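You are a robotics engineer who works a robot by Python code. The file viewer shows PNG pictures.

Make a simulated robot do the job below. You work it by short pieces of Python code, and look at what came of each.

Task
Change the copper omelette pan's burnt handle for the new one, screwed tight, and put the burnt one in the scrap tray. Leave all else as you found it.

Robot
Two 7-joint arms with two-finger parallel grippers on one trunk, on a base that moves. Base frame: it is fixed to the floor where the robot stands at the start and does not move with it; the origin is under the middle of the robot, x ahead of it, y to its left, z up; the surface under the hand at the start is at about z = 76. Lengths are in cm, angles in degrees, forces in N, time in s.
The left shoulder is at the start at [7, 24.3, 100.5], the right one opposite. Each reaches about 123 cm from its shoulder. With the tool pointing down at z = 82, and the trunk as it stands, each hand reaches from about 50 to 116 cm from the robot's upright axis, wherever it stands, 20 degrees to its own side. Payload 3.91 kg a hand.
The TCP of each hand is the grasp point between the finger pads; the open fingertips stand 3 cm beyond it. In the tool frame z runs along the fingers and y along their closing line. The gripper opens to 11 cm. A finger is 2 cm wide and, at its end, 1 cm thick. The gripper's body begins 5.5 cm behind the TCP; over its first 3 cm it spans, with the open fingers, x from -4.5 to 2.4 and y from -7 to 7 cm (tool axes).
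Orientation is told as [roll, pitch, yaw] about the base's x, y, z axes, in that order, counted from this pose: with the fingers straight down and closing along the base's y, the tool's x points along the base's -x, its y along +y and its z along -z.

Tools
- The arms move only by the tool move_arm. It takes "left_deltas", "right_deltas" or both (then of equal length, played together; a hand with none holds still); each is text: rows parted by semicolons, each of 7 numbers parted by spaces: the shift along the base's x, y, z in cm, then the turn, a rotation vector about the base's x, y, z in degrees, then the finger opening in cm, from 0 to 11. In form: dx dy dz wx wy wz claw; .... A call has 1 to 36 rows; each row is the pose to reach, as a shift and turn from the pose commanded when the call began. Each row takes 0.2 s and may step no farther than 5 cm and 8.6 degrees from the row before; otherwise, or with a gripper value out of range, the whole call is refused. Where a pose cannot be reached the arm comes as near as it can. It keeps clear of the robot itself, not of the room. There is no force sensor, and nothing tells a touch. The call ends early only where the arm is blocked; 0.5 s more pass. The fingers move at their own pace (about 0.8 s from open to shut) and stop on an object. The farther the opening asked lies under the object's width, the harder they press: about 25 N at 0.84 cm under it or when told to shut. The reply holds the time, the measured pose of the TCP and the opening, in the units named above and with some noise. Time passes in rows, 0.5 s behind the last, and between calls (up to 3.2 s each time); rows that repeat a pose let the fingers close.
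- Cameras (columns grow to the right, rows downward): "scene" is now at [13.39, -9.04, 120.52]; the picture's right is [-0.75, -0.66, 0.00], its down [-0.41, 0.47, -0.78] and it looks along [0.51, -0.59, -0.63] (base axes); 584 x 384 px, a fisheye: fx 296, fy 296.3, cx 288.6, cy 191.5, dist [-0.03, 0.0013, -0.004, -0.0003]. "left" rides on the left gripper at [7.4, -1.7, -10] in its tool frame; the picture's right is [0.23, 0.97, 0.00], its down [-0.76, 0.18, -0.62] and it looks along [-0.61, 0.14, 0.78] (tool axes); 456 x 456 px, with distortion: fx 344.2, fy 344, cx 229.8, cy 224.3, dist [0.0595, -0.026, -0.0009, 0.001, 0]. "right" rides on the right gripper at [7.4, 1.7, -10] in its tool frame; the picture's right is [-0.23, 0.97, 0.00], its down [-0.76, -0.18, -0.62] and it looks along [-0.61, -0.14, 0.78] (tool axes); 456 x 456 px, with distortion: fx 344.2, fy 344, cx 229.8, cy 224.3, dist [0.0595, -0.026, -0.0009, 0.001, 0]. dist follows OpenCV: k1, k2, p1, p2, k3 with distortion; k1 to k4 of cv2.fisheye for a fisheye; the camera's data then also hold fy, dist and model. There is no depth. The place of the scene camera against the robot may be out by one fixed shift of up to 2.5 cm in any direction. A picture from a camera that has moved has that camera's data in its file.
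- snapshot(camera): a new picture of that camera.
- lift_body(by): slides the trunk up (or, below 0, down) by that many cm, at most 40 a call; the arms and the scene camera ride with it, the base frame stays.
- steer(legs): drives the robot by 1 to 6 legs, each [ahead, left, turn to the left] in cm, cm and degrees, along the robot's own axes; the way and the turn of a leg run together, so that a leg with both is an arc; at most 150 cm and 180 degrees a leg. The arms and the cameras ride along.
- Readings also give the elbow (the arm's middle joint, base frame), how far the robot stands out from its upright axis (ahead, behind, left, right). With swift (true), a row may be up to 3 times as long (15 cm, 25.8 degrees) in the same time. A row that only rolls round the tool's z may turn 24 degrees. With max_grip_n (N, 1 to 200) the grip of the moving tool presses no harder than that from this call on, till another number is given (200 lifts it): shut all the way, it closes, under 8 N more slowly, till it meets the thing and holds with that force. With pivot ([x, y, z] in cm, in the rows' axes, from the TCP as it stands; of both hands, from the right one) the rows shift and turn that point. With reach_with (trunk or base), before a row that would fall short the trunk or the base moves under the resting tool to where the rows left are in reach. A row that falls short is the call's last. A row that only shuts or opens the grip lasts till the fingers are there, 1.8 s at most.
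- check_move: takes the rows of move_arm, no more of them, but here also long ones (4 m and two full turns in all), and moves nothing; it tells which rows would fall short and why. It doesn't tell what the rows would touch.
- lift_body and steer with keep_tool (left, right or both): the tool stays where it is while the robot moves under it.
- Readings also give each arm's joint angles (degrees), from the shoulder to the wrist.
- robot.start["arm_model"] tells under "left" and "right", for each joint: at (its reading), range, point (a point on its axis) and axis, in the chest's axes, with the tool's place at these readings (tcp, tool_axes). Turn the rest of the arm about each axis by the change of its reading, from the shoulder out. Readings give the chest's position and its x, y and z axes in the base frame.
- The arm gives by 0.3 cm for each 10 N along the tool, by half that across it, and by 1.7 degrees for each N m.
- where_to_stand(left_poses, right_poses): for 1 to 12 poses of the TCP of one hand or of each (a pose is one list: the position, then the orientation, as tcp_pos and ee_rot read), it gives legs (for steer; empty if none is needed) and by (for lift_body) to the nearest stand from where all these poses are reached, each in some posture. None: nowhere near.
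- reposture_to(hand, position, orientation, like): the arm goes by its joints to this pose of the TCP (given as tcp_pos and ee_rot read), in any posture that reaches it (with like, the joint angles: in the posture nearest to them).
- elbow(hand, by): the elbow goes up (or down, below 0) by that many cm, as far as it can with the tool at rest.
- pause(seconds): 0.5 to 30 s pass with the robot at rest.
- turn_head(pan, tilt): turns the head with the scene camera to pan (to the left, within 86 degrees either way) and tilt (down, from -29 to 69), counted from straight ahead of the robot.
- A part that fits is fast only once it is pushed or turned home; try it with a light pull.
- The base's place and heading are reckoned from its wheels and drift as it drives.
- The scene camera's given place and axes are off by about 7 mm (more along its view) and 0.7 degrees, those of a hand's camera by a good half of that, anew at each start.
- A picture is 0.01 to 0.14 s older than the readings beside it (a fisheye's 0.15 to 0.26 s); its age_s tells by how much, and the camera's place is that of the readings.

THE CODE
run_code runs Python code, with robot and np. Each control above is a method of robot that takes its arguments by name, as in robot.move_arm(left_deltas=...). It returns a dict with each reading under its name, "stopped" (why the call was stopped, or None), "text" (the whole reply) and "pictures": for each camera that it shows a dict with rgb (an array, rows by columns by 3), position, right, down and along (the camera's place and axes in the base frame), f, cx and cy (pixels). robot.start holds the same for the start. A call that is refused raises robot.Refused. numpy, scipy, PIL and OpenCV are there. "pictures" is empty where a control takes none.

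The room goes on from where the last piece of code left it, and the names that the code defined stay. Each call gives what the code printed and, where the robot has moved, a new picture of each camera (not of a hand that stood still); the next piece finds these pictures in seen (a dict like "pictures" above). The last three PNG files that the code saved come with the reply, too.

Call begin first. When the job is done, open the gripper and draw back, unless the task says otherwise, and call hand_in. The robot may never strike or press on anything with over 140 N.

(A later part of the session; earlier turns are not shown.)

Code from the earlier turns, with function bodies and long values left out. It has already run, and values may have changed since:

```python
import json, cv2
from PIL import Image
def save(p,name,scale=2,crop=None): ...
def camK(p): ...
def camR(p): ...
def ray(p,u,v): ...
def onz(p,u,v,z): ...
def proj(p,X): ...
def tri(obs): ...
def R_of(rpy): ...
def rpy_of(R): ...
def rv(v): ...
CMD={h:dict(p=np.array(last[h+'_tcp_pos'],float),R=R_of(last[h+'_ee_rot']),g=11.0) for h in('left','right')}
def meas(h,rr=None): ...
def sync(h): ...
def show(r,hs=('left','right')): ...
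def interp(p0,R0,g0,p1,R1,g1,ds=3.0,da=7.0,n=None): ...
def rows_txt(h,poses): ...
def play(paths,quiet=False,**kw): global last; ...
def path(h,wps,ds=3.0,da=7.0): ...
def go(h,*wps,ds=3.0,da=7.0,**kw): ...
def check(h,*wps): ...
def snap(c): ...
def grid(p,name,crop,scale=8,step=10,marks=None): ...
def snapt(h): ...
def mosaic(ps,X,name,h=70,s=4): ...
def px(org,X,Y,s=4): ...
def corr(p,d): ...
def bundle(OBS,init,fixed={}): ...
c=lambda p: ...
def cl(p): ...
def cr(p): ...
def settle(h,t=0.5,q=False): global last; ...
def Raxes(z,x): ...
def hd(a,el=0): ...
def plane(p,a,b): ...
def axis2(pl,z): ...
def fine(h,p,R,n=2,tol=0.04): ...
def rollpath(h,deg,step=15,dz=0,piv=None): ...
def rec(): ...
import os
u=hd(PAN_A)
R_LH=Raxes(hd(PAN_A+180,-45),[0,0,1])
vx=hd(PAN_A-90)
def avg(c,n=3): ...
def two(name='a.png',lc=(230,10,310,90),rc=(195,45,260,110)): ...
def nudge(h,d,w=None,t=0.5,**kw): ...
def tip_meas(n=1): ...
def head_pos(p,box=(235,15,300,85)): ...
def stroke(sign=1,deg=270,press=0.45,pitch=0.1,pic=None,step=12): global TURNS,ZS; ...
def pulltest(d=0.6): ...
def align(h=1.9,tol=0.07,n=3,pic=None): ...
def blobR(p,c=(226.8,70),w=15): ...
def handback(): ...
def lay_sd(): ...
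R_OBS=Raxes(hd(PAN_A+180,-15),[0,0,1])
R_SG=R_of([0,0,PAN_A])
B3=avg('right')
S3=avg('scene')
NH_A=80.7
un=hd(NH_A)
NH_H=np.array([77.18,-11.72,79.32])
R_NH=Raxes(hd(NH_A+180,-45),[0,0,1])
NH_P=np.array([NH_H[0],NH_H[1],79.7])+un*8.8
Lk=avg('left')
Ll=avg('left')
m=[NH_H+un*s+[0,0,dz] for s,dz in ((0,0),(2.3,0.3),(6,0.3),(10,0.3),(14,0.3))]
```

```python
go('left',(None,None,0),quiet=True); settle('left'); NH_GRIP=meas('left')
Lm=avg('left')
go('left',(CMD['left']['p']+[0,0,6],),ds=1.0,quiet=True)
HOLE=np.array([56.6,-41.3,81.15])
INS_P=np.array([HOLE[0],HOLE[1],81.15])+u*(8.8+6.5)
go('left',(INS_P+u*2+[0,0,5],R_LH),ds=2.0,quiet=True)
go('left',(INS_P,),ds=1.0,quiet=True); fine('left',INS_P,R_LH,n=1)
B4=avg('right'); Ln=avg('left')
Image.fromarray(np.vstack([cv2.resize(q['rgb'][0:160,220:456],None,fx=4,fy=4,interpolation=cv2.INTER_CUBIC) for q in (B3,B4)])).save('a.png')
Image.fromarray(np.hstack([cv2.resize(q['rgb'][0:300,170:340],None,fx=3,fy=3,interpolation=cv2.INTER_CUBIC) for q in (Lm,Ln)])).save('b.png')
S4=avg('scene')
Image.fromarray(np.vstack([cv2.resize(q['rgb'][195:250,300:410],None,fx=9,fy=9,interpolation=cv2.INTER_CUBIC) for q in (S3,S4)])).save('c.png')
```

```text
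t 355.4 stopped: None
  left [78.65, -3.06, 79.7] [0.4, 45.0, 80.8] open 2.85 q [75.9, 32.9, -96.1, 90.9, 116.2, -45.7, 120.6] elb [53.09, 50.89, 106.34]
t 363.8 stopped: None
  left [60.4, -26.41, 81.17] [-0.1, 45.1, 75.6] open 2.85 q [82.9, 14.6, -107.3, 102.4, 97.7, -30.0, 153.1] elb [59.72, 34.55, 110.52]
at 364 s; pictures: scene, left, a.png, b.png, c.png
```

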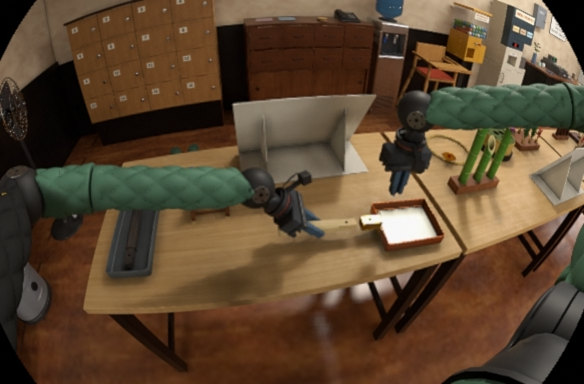

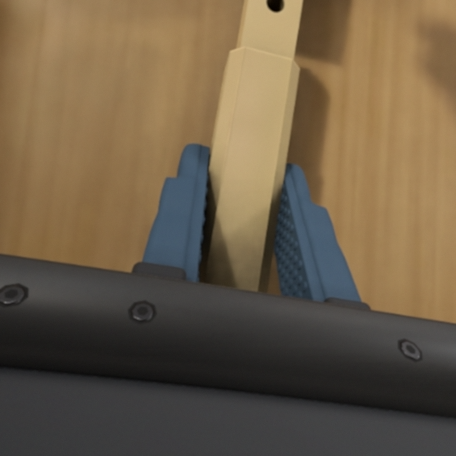

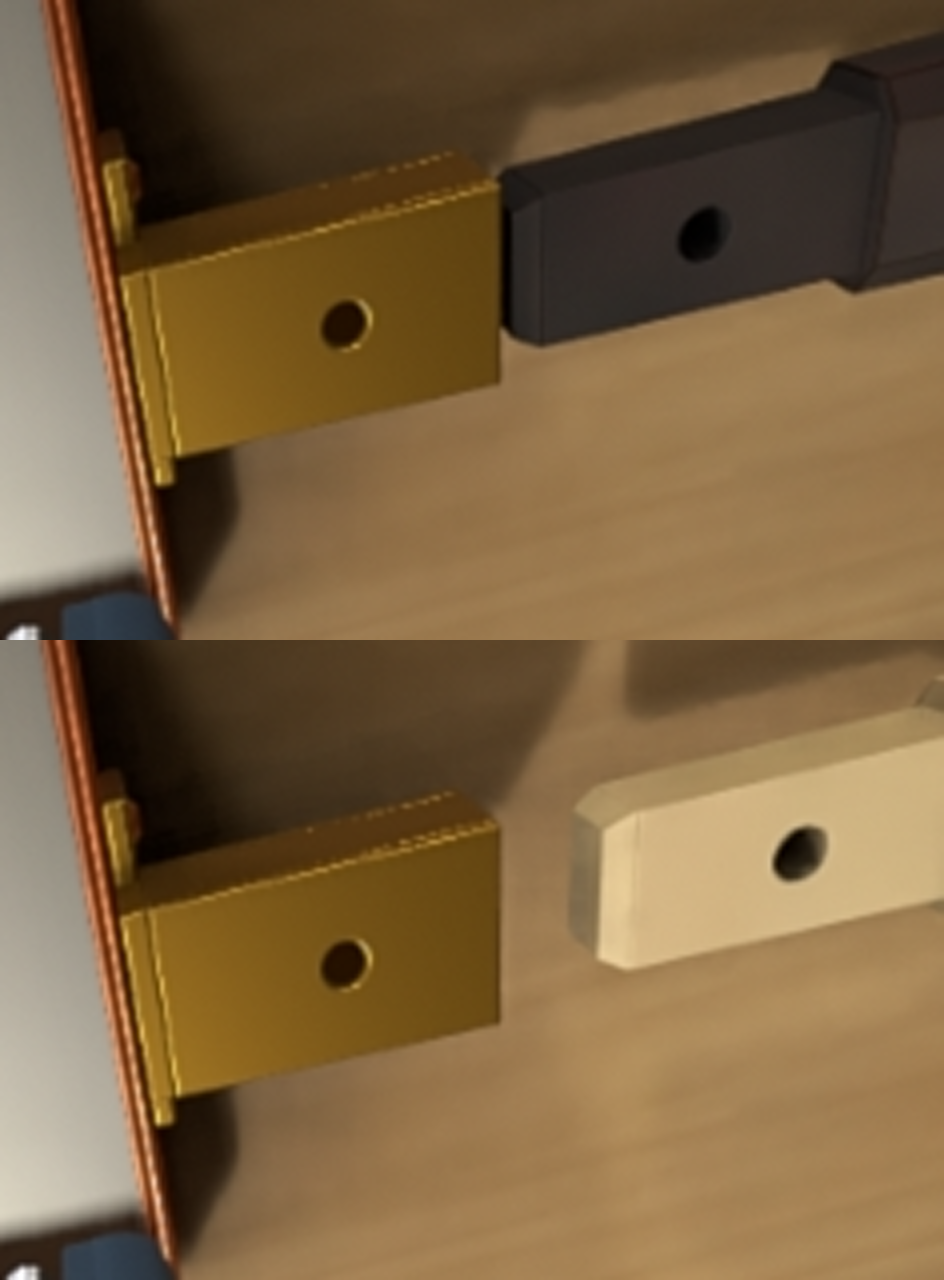

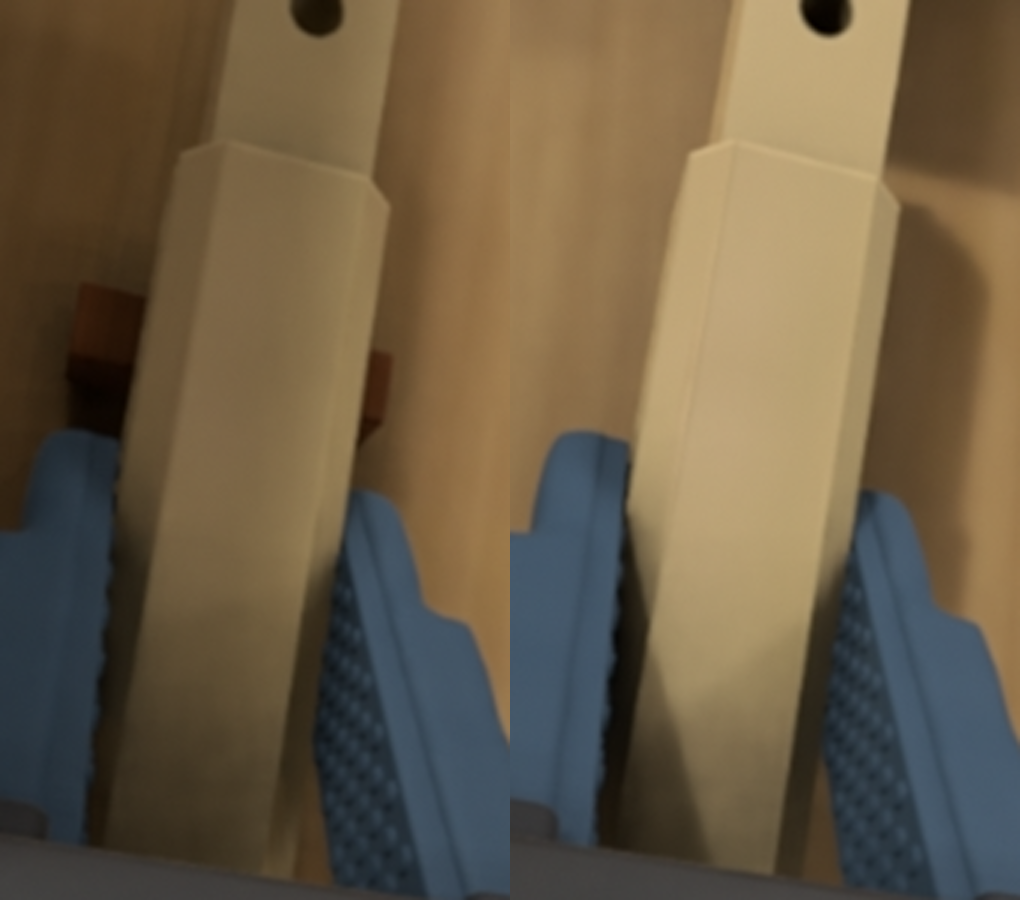

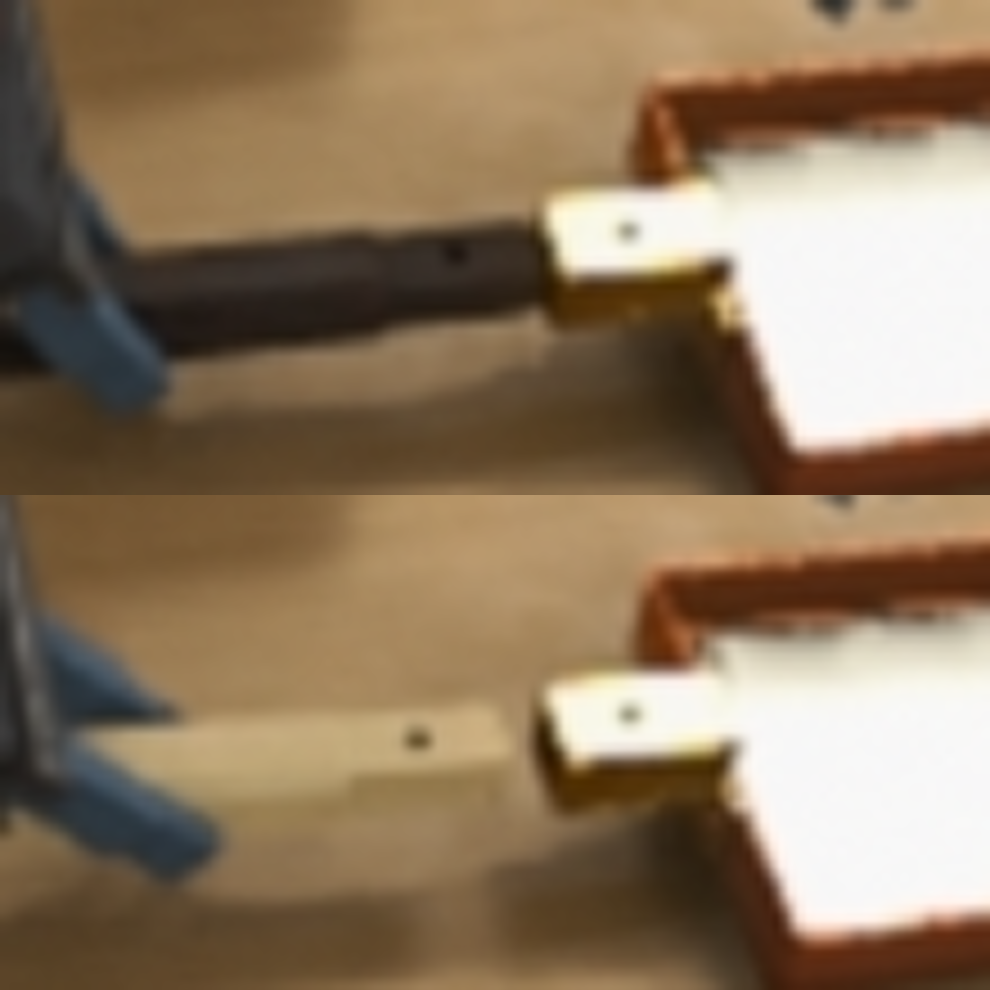

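```python
ims=[]
for d in (1.2,0.7,1.0):
    nudge('left',-u*d,ds=0.15); ims.append(avg('right'))
Image.fromarray(np.vstack([cv2.resize(q['rgb'][10:140,220:456],None,fx=3,fy=3,interpolation=cv2.INTER_CUBIC) for q in ims])).save('a.png')
```

```text
t 366.2 stopped: None
  left [60.04, -27.54, 81.28] [-0.1, 45.1, 75.6] open 2.85 q [82.9, 13.6, -107.3, 101.9, 97.0, -29.9, 154.2] elb [59.9, 33.57, 110.58]
t 368.2 stopped: None
  left [59.77, -28.26, 81.2] [0.2, 44.8, 75.8] open 2.85 q [82.9, 12.8, -107.3, 101.5, 96.8, -30.1, 155.0] elb [60.06, 32.75, 110.31]
t 370.4 stopped: None
  left [59.64, -29.25, 81.14] [0.2, 44.9, 75.9] open 2.85 q [82.8, 11.9, -107.3, 101.0, 96.3, -29.9, 155.8] elb [60.28, 31.87, 110.57]
at 370 s; pictures: scene, left, a.png
```

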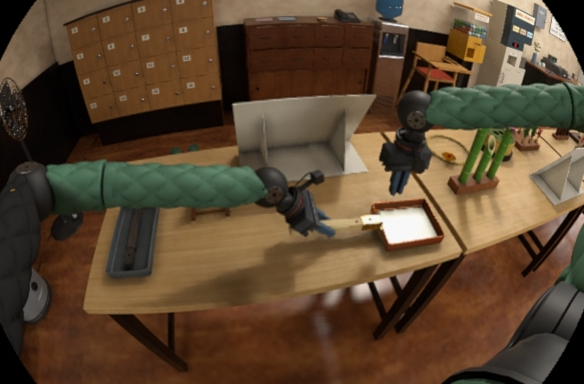

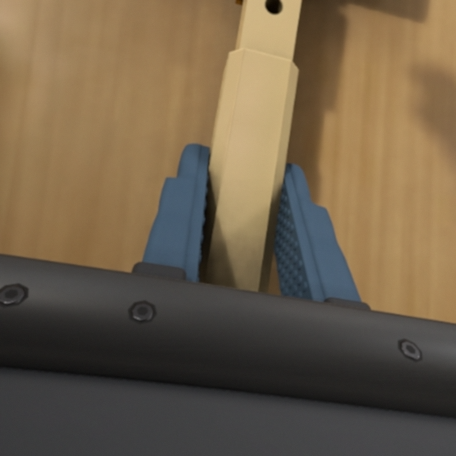

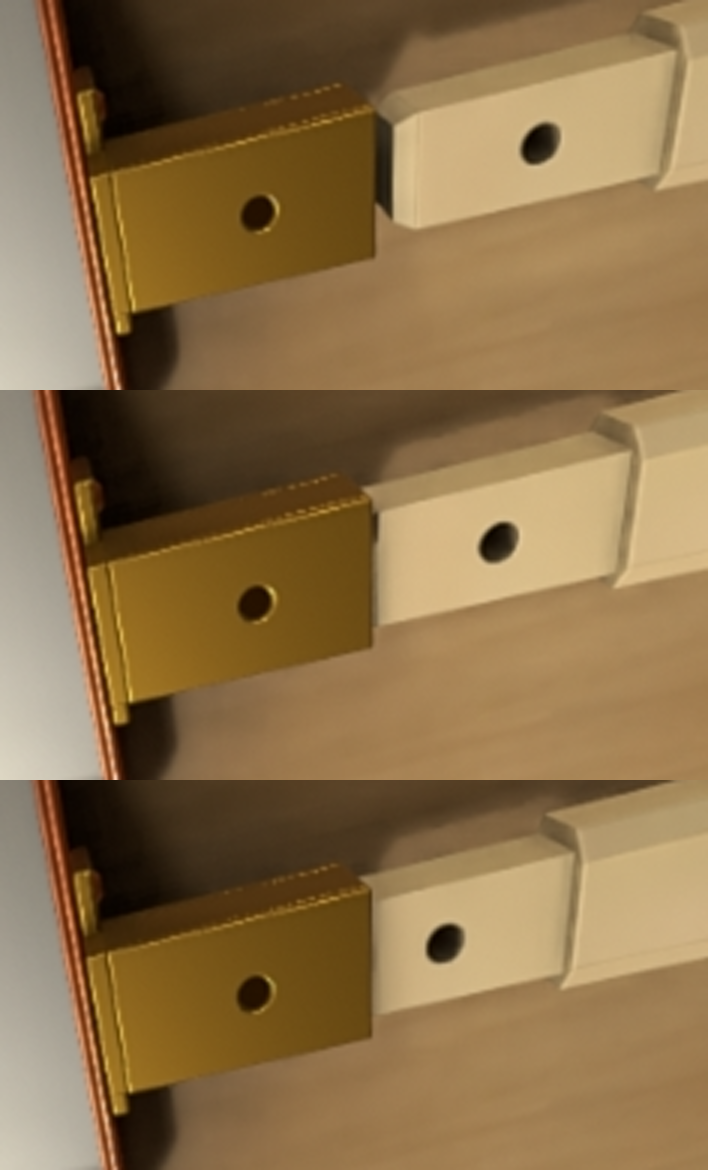

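```python
ims=[]
for d in (1.8,1.3,0.6):
    nudge('left',-u*d,ds=0.15); ims.append(avg('right'))
Image.fromarray(np.vstack([cv2.resize(q['rgb'][20:140,220:420],None,fx=3.5,fy=3.5,interpolation=cv2.INTER_CUBIC) for q in ims])).save('a.png')
save(avg('left'),'b.png',6,(210,0,340,100))
```

```text
t 373.7 stopped: None
  left [59.22, -30.96, 81.18] [0.2, 44.6, 76.0] open 2.85 q [83.2, 9.8, -107.9, 100.0, 95.6, -29.2, 157.6] elb [60.44, 30.21, 111.18]
t 376.4 stopped: None
  left [58.91, -32.23, 81.19] [0.2, 44.8, 75.8] open 2.85 q [83.0, 8.5, -107.7, 99.1, 95.2, -29.2, 158.3] elb [60.57, 28.94, 110.88]
t 377.9 stopped: None
  left [58.71, -32.82, 81.1] [0.2, 44.8, 75.9] open 2.85 q [83.0, 7.9, -107.7, 98.8, 95.0, -29.2, 158.8] elb [60.57, 28.19, 110.83]
at 378 s; pictures: scene, left, a.png, b.png
```

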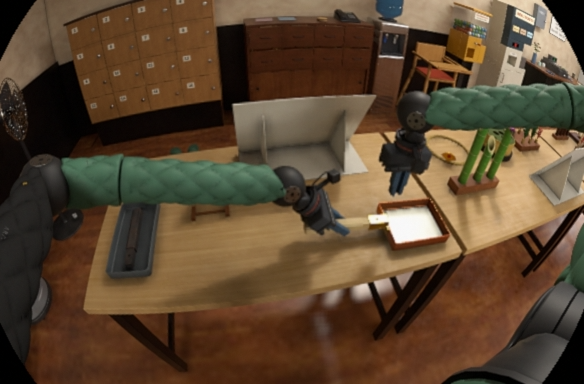

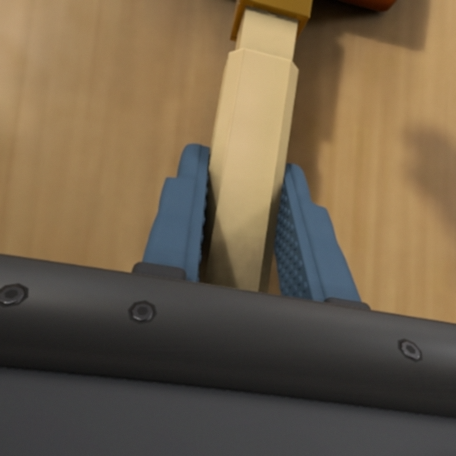

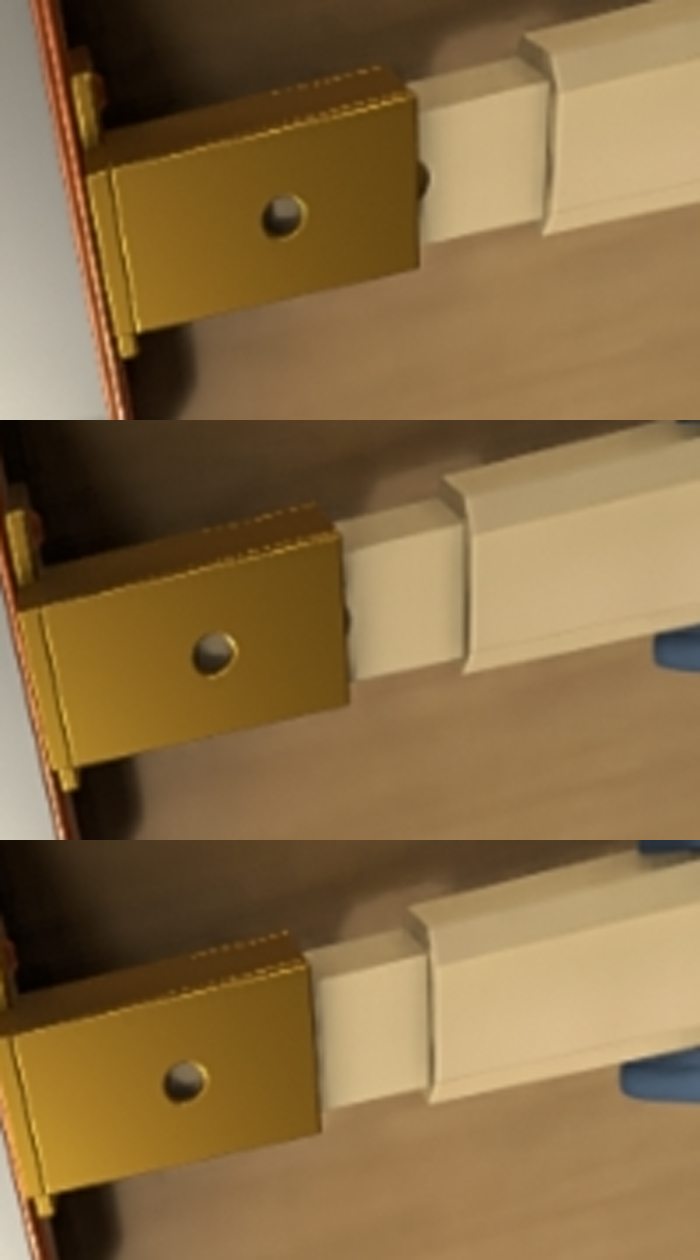

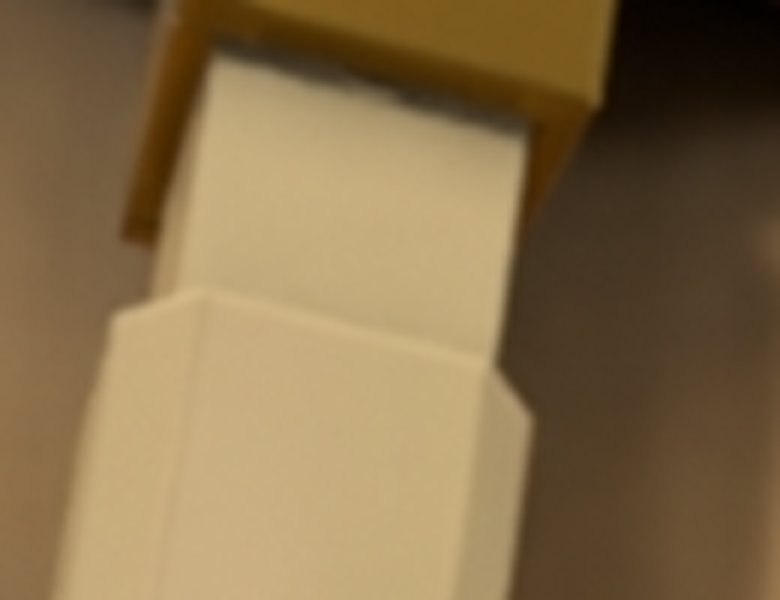

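```python
ims=[]
for d in (0.6,1.2):
    nudge('left',u*d,ds=0.15); ims.append(avg('right'))
Image.fromarray(np.vstack([cv2.resize(q['rgb'][20:140,220:420],None,fx=3.5,fy=3.5,interpolation=cv2.INTER_CUBIC) for q in ims])).save('a.png')
save(avg('left'),'b.png',6,(210,0,340,100))
```

```text
t 379.5 stopped: None
  left [58.72, -32.31, 81.11] [0.2, 44.9, 75.9] open 2.85 q [82.8, 8.5, -107.6, 99.1, 95.1, -29.3, 158.3] elb [60.32, 29.05, 110.59]
t 381.9 stopped: None
  left [59.21, -31.13, 81.28] [0.1, 45.0, 75.8] open 2.85 q [82.6, 9.8, -107.3, 99.7, 95.5, -29.6, 157.2] elb [60.2, 29.96, 110.66]
at 382 s; pictures: scene, left, a.png, b.png
```

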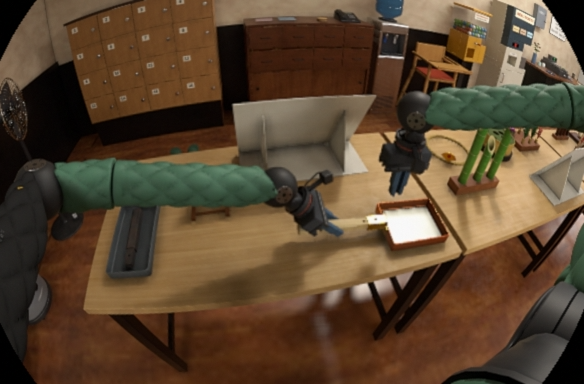

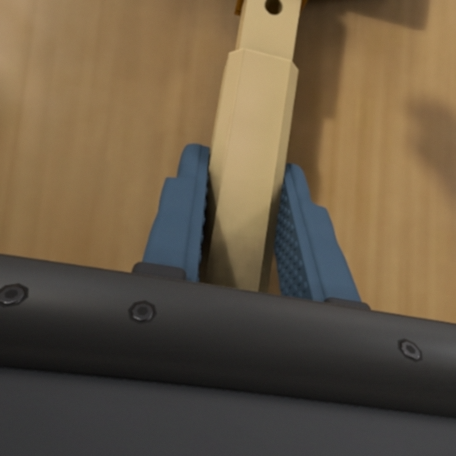

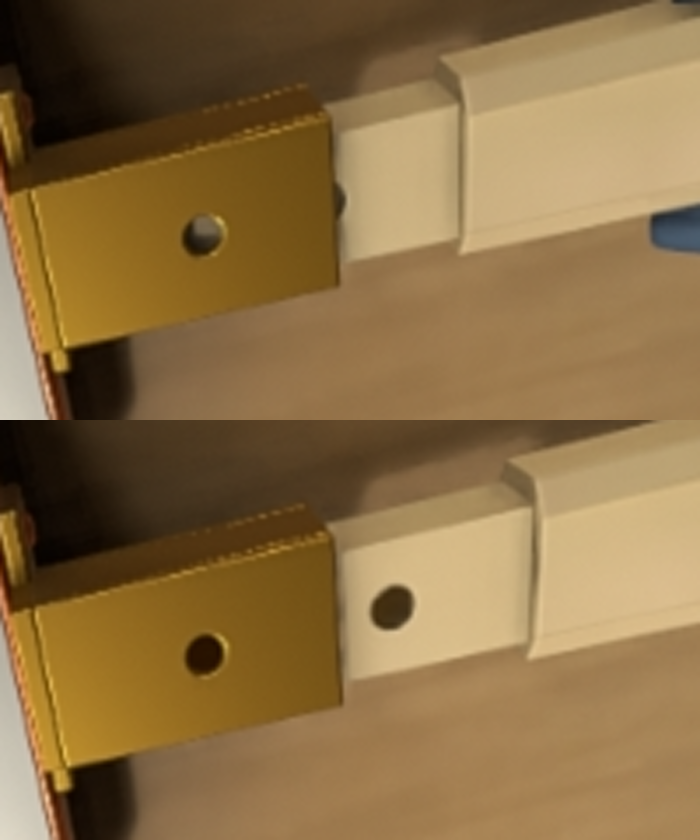

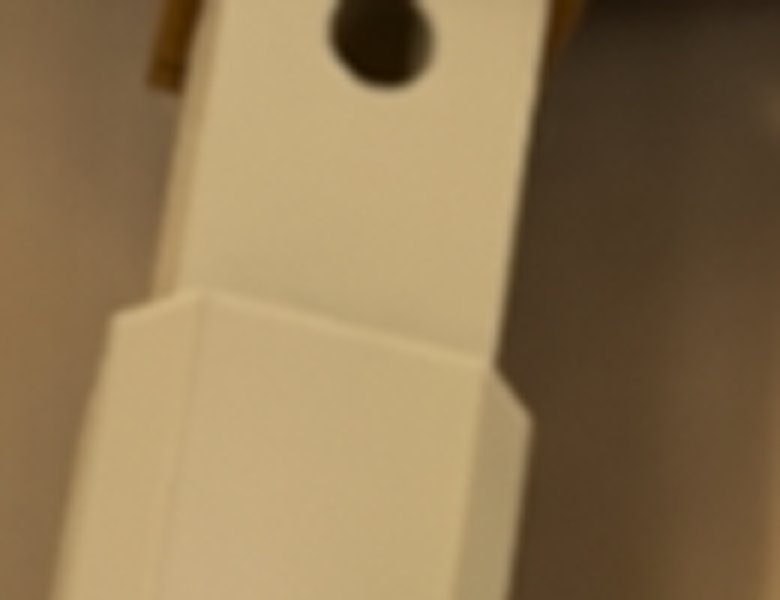

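```python
def darkblob(p,c,w=12,thr=0.55):
    x0,y0=int(c[0]-w),max(0,int(c[1]-w)); im=cv2.resize(p['rgb'][y0:y0+2*w,x0:x0+2*w].astype(np.float32).mean(2),None,fx=6,fy=6,interpolation=cv2.INTER_CUBIC)
    m=im<(np.percentile(im,75)*thr); ys,xs=np.nonzero(m)
    return np.array([x0+(xs.mean()+.5)/6-.5,y0+(ys.max()+.5)/6-.5])
def shoulder(p):
    g=p['rgb'].astype(np.float32).mean(2)
    return g
print('free',darkblob(Ln,(275,6)),'now',darkblob(avg('left'),(275,6)))
pm,Rm=meas('left');q=avg('left');X=onz(cl(q),274,5,80.85)
print('1mm down ->',proj(cl(q),X-[0,0,0.1])-proj(cl(q),X),' 1mm +x ->',proj(cl(q),X+vx*0.1)-proj(cl(q),X),' 1mm +u ->',proj(cl(q),X+u*0.1)-proj(cl(q),X))
nudge('left',[0,0,-0.2],ds=0.1)
print('now',darkblob(avg('left'),(275,6)))
Image.fromarray(np.hstack([cv2.resize(q['rgb'][0:100,215:315],None,fx=5,fy=5,interpolation=cv2.INTER_CUBIC) for q in (Ln,avg('left'))])).save('b.png')
```

```text
free [275.03  11.58] now [273.06  13.92]
1mm down -> [-0.72  1.8 ]  1mm +x -> [-2.37 -0.67]  1mm +u -> [-0.38  2.32]
t 383.1 stopped: None
  left [59.17, -31.17, 81.02] [0.2, 45.4, 75.7] open 2.85 q [82.9, 9.8, -107.7, 99.7, 96.7, -28.7, 156.2] elb [60.31, 29.86, 110.34]
now [273.42  13.58]
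at 383 s; pictures: scene, b.png
```

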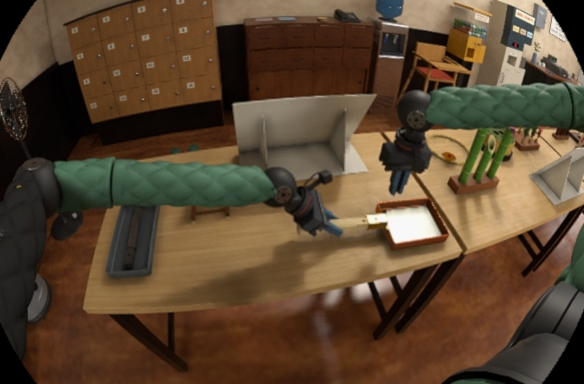

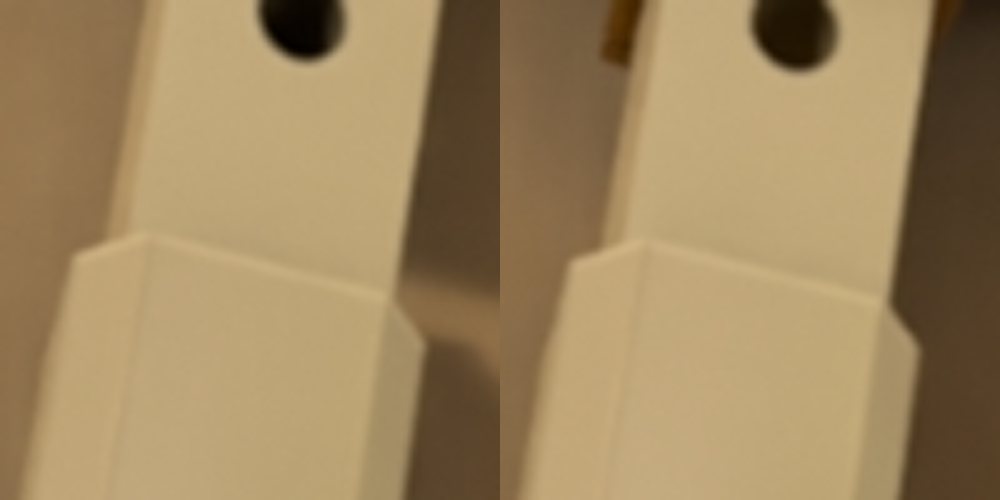

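```python
def sockhole(p,c):
    x0,y0=int(c[0]-25),int(c[1]-25)
    return cv2.cvtColor(p['rgb'][y0:y0+50,x0:x0+50],cv2.COLOR_RGB2GRAY).astype(np.float32)
def panshift(p0,p1,box=(120,20,240,140)):
    x0,y0,x1,y1=box
    g=lambda p:cv2.cvtColor(p['rgb'],cv2.COLOR_RGB2GRAY).astype(np.float32)
    t=g(p0)[30:125,215:262]; s=cv2.matchTemplate(g(p1)[15:145,170:290],t,cv2.TM_CCOEFF_NORMED)
    s=cv2.resize(s,None,fx=4,fy=4,interpolation=cv2.INTER_CUBIC);j,i=np.unravel_index(s.argmax(),s.shape)
    return np.array([(i+.5)/4-.5-45,(j+.5)/4-.5-15])
Bq=avg('right'); ims=[Bq]
for k in range(6):
    nudge('left',-u*0.55,ds=0.14); q=avg('right'); sh=panshift(Bq,q); print('pan shift px',sh); ims.append(q)
    if abs(sh[0])>3: break
Image.fromarray(np.vstack([cv2.resize(q['rgb'][30:150,200:400],None,fx=3.5,fy=3.5,interpolation=cv2.INTER_CUBIC) for q in (ims[0],ims[-2],ims[-1])])).save('a.png')
```

```text
t 384.5 stopped: None
  left [59.01, -31.56, 80.85] [0.2, 45.4, 75.8] open 2.85 q [83.0, 9.3, -107.8, 99.5, 96.3, -28.8, 156.9] elb [60.5, 29.67, 110.59]
pan shift px [-0.12  0.12]
t 386.1 stopped: None
  left [58.83, -32.14, 80.99] [0.2, 45.4, 75.8] open 2.85 q [83.1, 8.7, -107.9, 99.3, 95.7, -28.5, 157.8] elb [60.53, 29.15, 110.7]
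pan shift px [-0.12  0.12]
t 387.7 stopped: None
  left [58.76, -32.62, 81.03] [0.2, 45.1, 75.8] open 2.85 q [83.2, 8.1, -107.9, 98.9, 95.5, -28.7, 158.4] elb [60.56, 28.47, 110.95]
pan shift px [-0.12  0.12]
t 389.1 stopped: None
  left [58.62, -33.17, 81.1] [0.1, 45.0, 75.9] open 2.85 q [83.2, 7.6, -108.0, 98.7, 95.2, -28.7, 159.0] elb [60.79, 27.75, 110.71]
pan shift px [-0.12  0.12]
t 390.9 stopped: None
  left [58.62, -33.69, 81.14] [0.1, 45.0, 75.9] open 2.85 q [83.2, 7.0, -107.9, 98.3, 95.0, -28.8, 159.3] elb [60.54, 27.25, 110.65]
pan shift px [-0.12  0.12]
t 393.1 stopped: None
  left [58.32, -34.13, 81.11] [0.1, 45.0, 76.0] open 2.85 q [83.2, 6.5, -108.0, 98.2, 94.4, -28.5, 160.2] elb [60.59, 26.63, 110.89]
pan shift px [-0.12 -0.12]
at 393 s; pictures: scene, left, a.png
```

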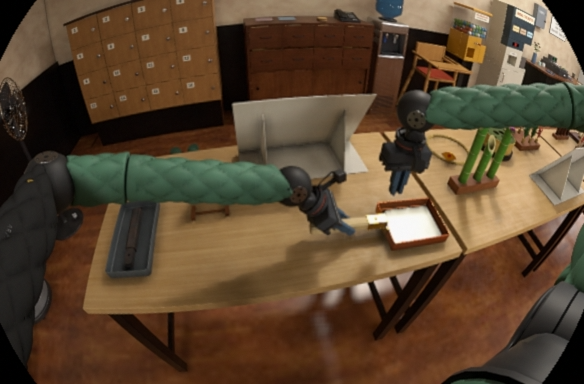

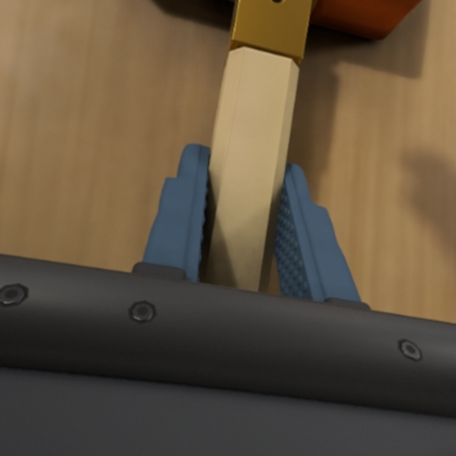

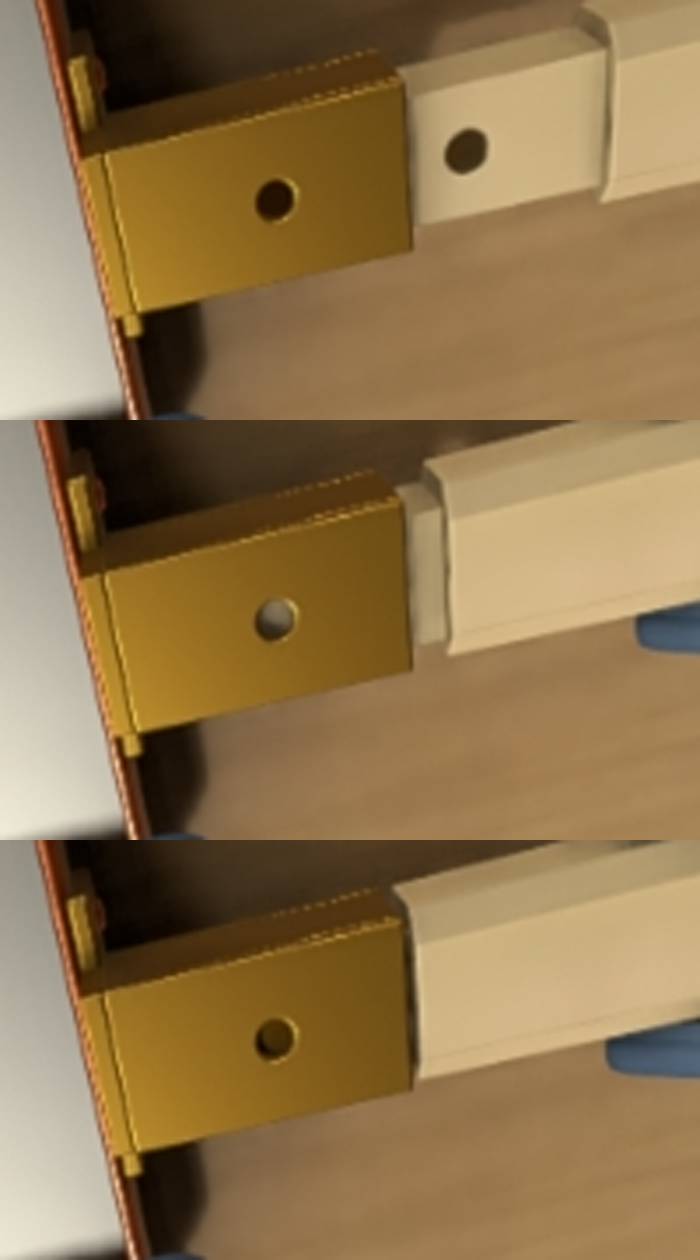

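```python
for k in range(3):
    nudge('left',-u*0.2,ds=0.1); q=avg('right'); sh=panshift(Bq,q); print('pan shift px',sh)
    if abs(sh[0])>1.2: break
save(q,'a.png',8,(220,45,340,120))
save(avg('left'),'b.png',6,(210,0,340,100))
```

```text
t 394.2 stopped: None
  left [58.19, -34.41, 81.05] [0.1, 45.0, 75.9] open 2.85 q [83.1, 6.3, -107.8, 97.9, 94.6, -28.8, 159.9] elb [60.6, 26.49, 110.76]
pan shift px [-0.62 -0.62]
t 395.2 stopped: None
  left [58.17, -34.52, 81.06] [0.2, 45.2, 76.0] open 2.85 q [83.0, 6.2, -107.9, 97.9, 94.4, -28.6, 160.2] elb [60.49, 26.71, 110.55]
pan shift px [-3.12  0.12]
at 395 s; pictures: scene, left, a.png, b.png
```

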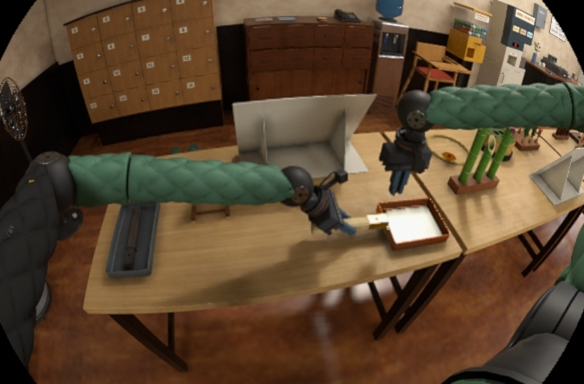

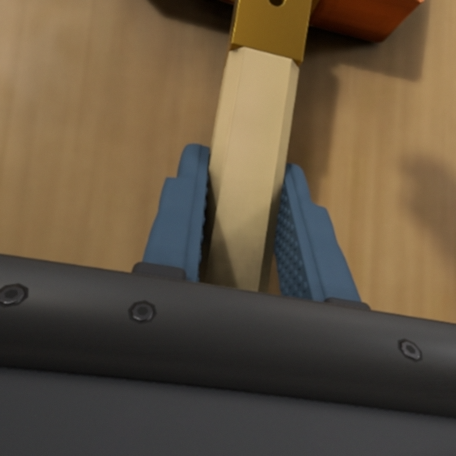

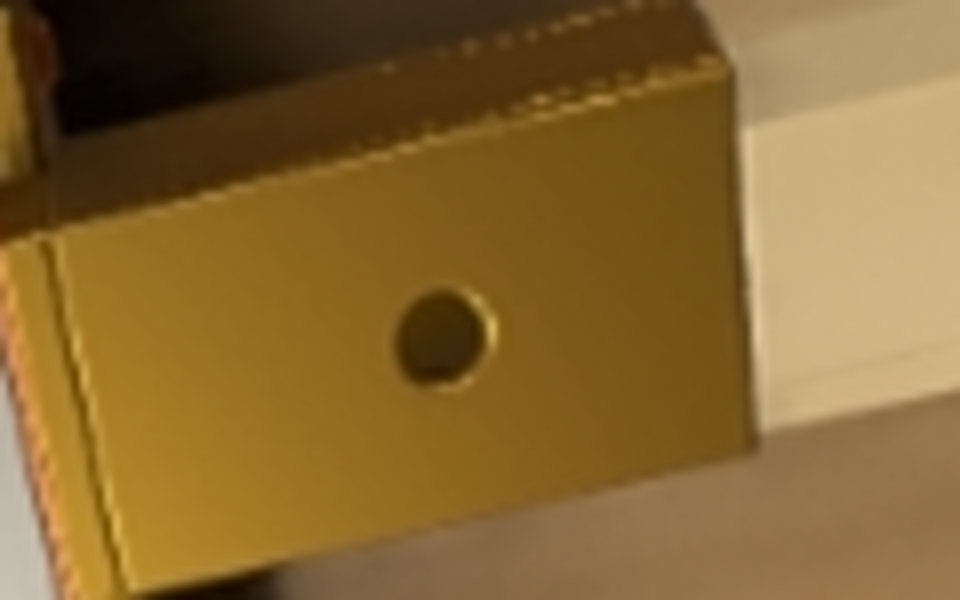

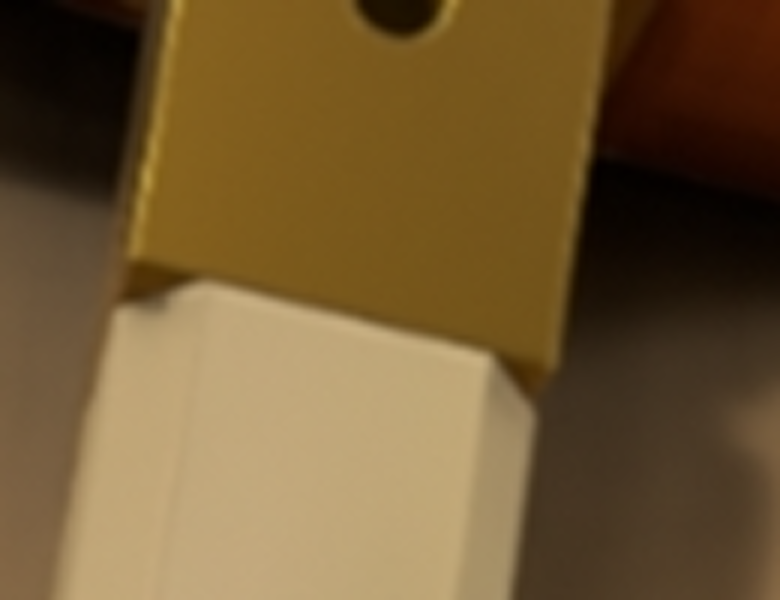

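```python
H2=onz(cr(q),275.3,87,81.15); print(H2)
go('left',(None,None,8),quiet=True)
go('left',(CMD['left']['p']+[0,0,5.5]+u*1.5,),ds=1.2,quiet=True)
OBS_P=np.array([H2[0],H2[1],86.5])+u*8
go('left',(OBS_P+u*2+[0,0,1],R_OBS),(OBS_P,),quiet=True)
sync('right')
go('right',([H2[0],H2[1],92],R_SG),quiet=True)
go('right',([H2[0],H2[1],87.25],),ds=1.0,quiet=True); settle(['left','right'])
Rk=avg('right');Lk=avg('left'); POSE_k=meas('right')
grid(Rk,'a.png',(190,115,270,200),10,10)
grid(Lk,'b.png',(190,90,270,190),10,10)
```

```text
[ 56.21 -42.97  81.15]
t 404.3 stopped: None
  left [58.02, -35.08, 86.61] [0.8, 75.0, 76.7] open 7.97 q [62.2, 12.8, -87.5, 98.9, 112.2, -23.9, 127.7] elb [54.39, 32.6, 93.56]
  right [56.12, -42.88, 87.11] [0.2, 0.0, 75.7] open 0.99 q [-43.4, 114.0, 19.6, 127.4, 88.0, -58.8, -24.7] elb [25.5, -73.14, 133.07]
at 404 s; pictures: scene, right, left, a.png, b.png
```

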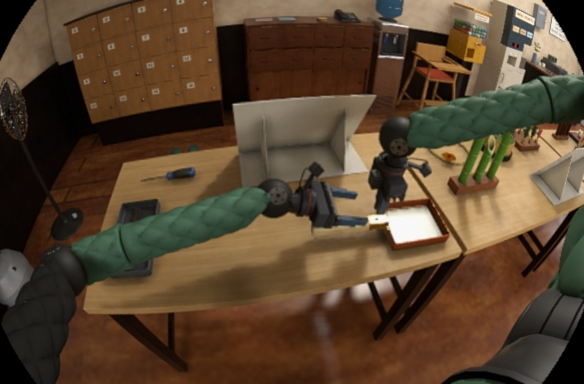

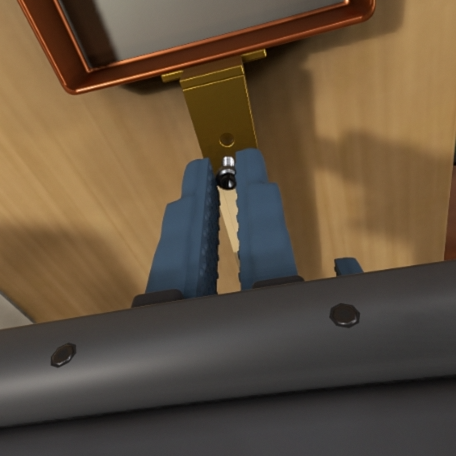

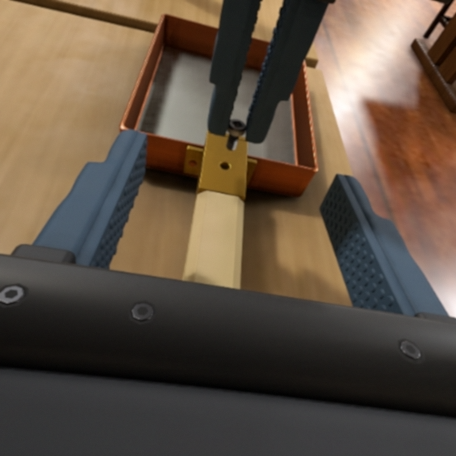

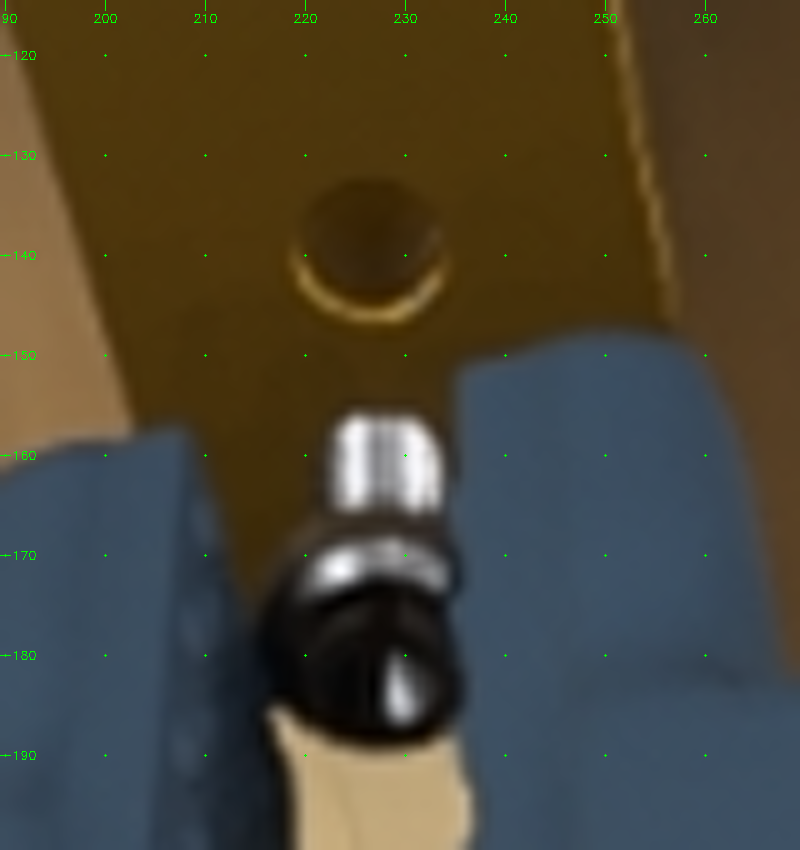

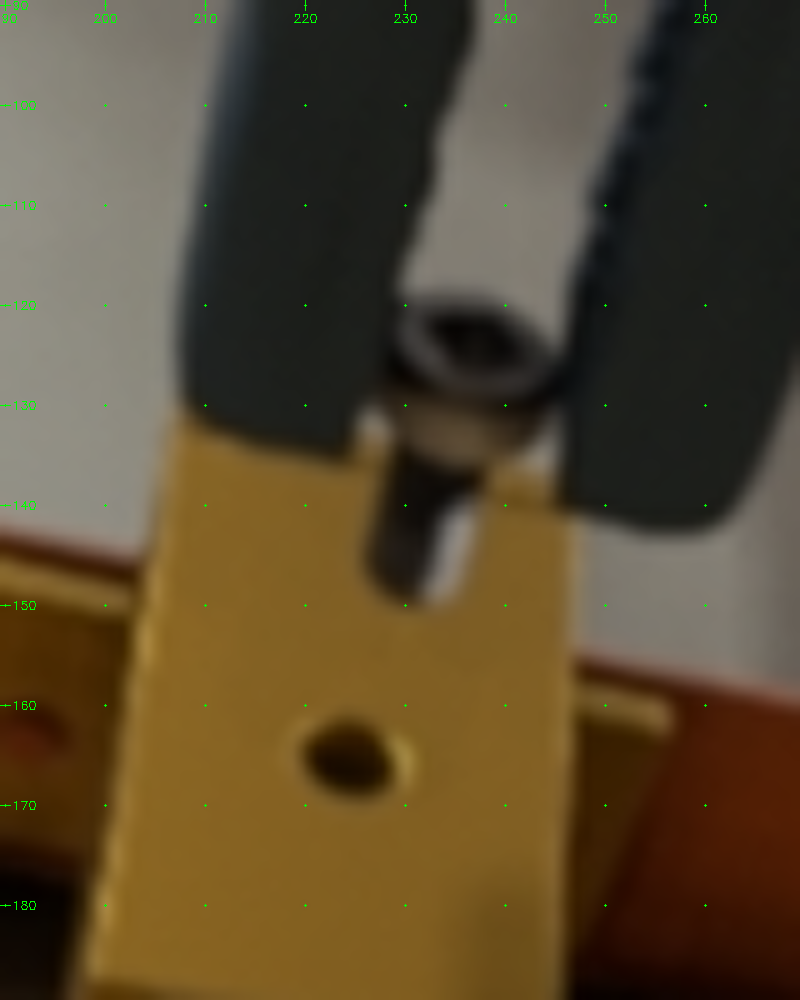

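```python
Xh,e=tri([(cr(Rk),226.3,139.7),(cl(Lk),224.7,165.2)]);print('hole',Xh,e)
Xt,e=tri([(cr(Rk),228,160),(cl(Lk),231,147)]);print('shank end',Xt,e)
d=Xh-Xt; print(d)
nudge('right',[d[0],d[1],0])
nudge('right',[0,0,d[2]+0.55],ds=0.3)
Rk=avg('right');Lk=avg('left')
def pair(name='a.png',rc=(200,130,260,200),lc=(200,125,260,195)):
    global Rk,Lk
    Rk=avg('right');Lk=avg('left')
    grid(Rk,'t.png',rc,10);a=np.array(Image.open('t.png'));grid(Lk,'t.png',lc,10);b=np.array(Image.open('t.png'));os.remove('t.png')
    Image.fromarray(np.hstack([a,b])).save(name)
pair()
```

```text
hole [ 56.13 -43.1   81.08] [0.04, 0.04]
shank end [ 56.15 -42.89  82.82] [0.04, 0.04]
[-0.03 -0.21 -1.74]
t 405.5 stopped: None
  right [56.04, -43.13, 87.14] [0.2, 0.0, 75.7] open 0.99 q [-43.2, 113.7, 19.4, 127.3, 88.0, -58.9, -25.0] elb [25.19, -73.3, 132.63]
t 407.1 stopped: None
  right [56.23, -42.94, 85.86] [0.2, 0.0, 75.7] open 0.99 q [-44.9, 114.3, 19.4, 126.9, 87.0, -57.5, -24.4] elb [26.08, -73.16, 132.27]
at 407 s; pictures: scene, right, a.png
```

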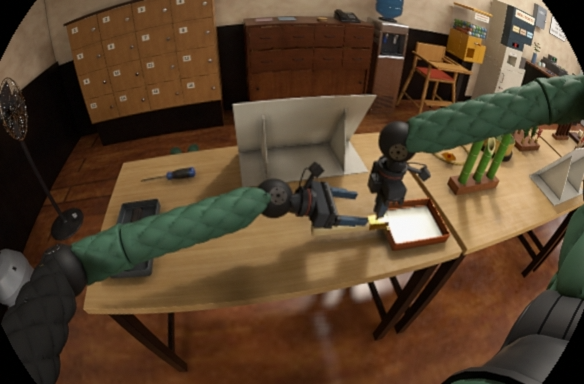

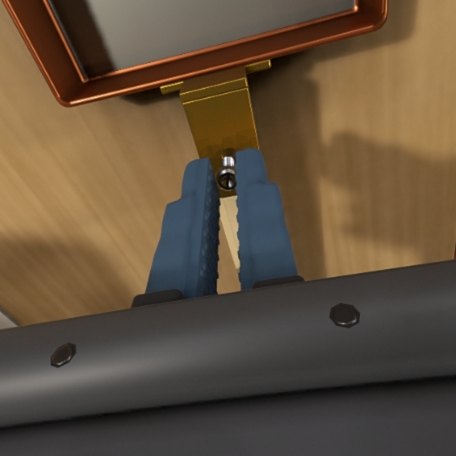

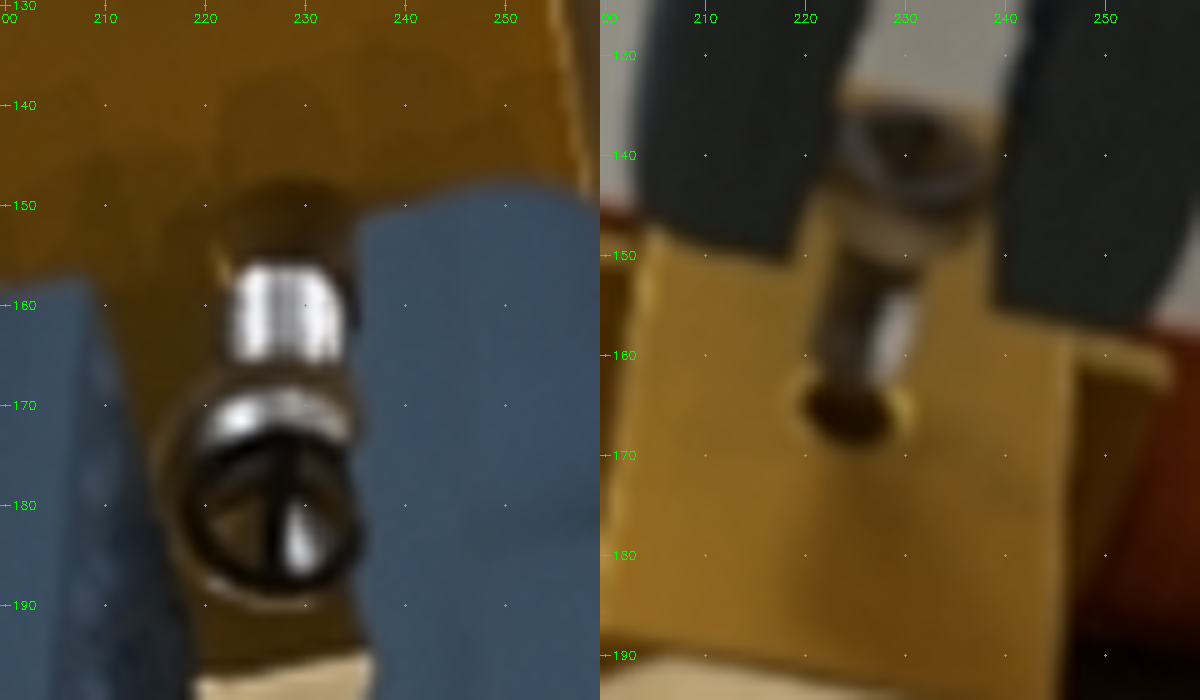

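```python
Xh,e=tri([(cr(Rk),229.3,154.5),(cl(Lk),224.7,165.2)]);print('hole',Xh,e)
Xt,e=tri([(cr(Rk),228,160),(cl(Lk),225.7,160.5)]);print('shank end',Xt,e)
d=Xh-Xt; print(d)
nudge('right',[d[0]*0.7,d[1]*0.7,-0.25],ds=0.1); pair('a.png')
nudge('right',[0,0,-0.45],ds=0.1); pair('b.png')
```

```text
hole [ 56.16 -43.01  81.17] [0.02, 0.02]
shank end [ 56.22 -42.98  81.62] [0.0, 0.0]
[-0.06 -0.03 -0.45]
t 408.5 stopped: None
  right [56.01, -43.07, 85.6] [0.2, 0.0, 75.7] open 0.99 q [-45.0, 114.2, 19.3, 127.0, 86.8, -57.4, -24.3] elb [26.0, -73.16, 132.41]
t 410.2 stopped: None
  right [56.11, -43.13, 85.24] [0.2, 0.0, 75.7] open 0.99 q [-45.7, 114.5, 19.3, 126.8, 86.5, -56.9, -24.1] elb [26.34, -72.99, 132.64]
at 410 s; pictures: scene, right, a.png, b.png
```

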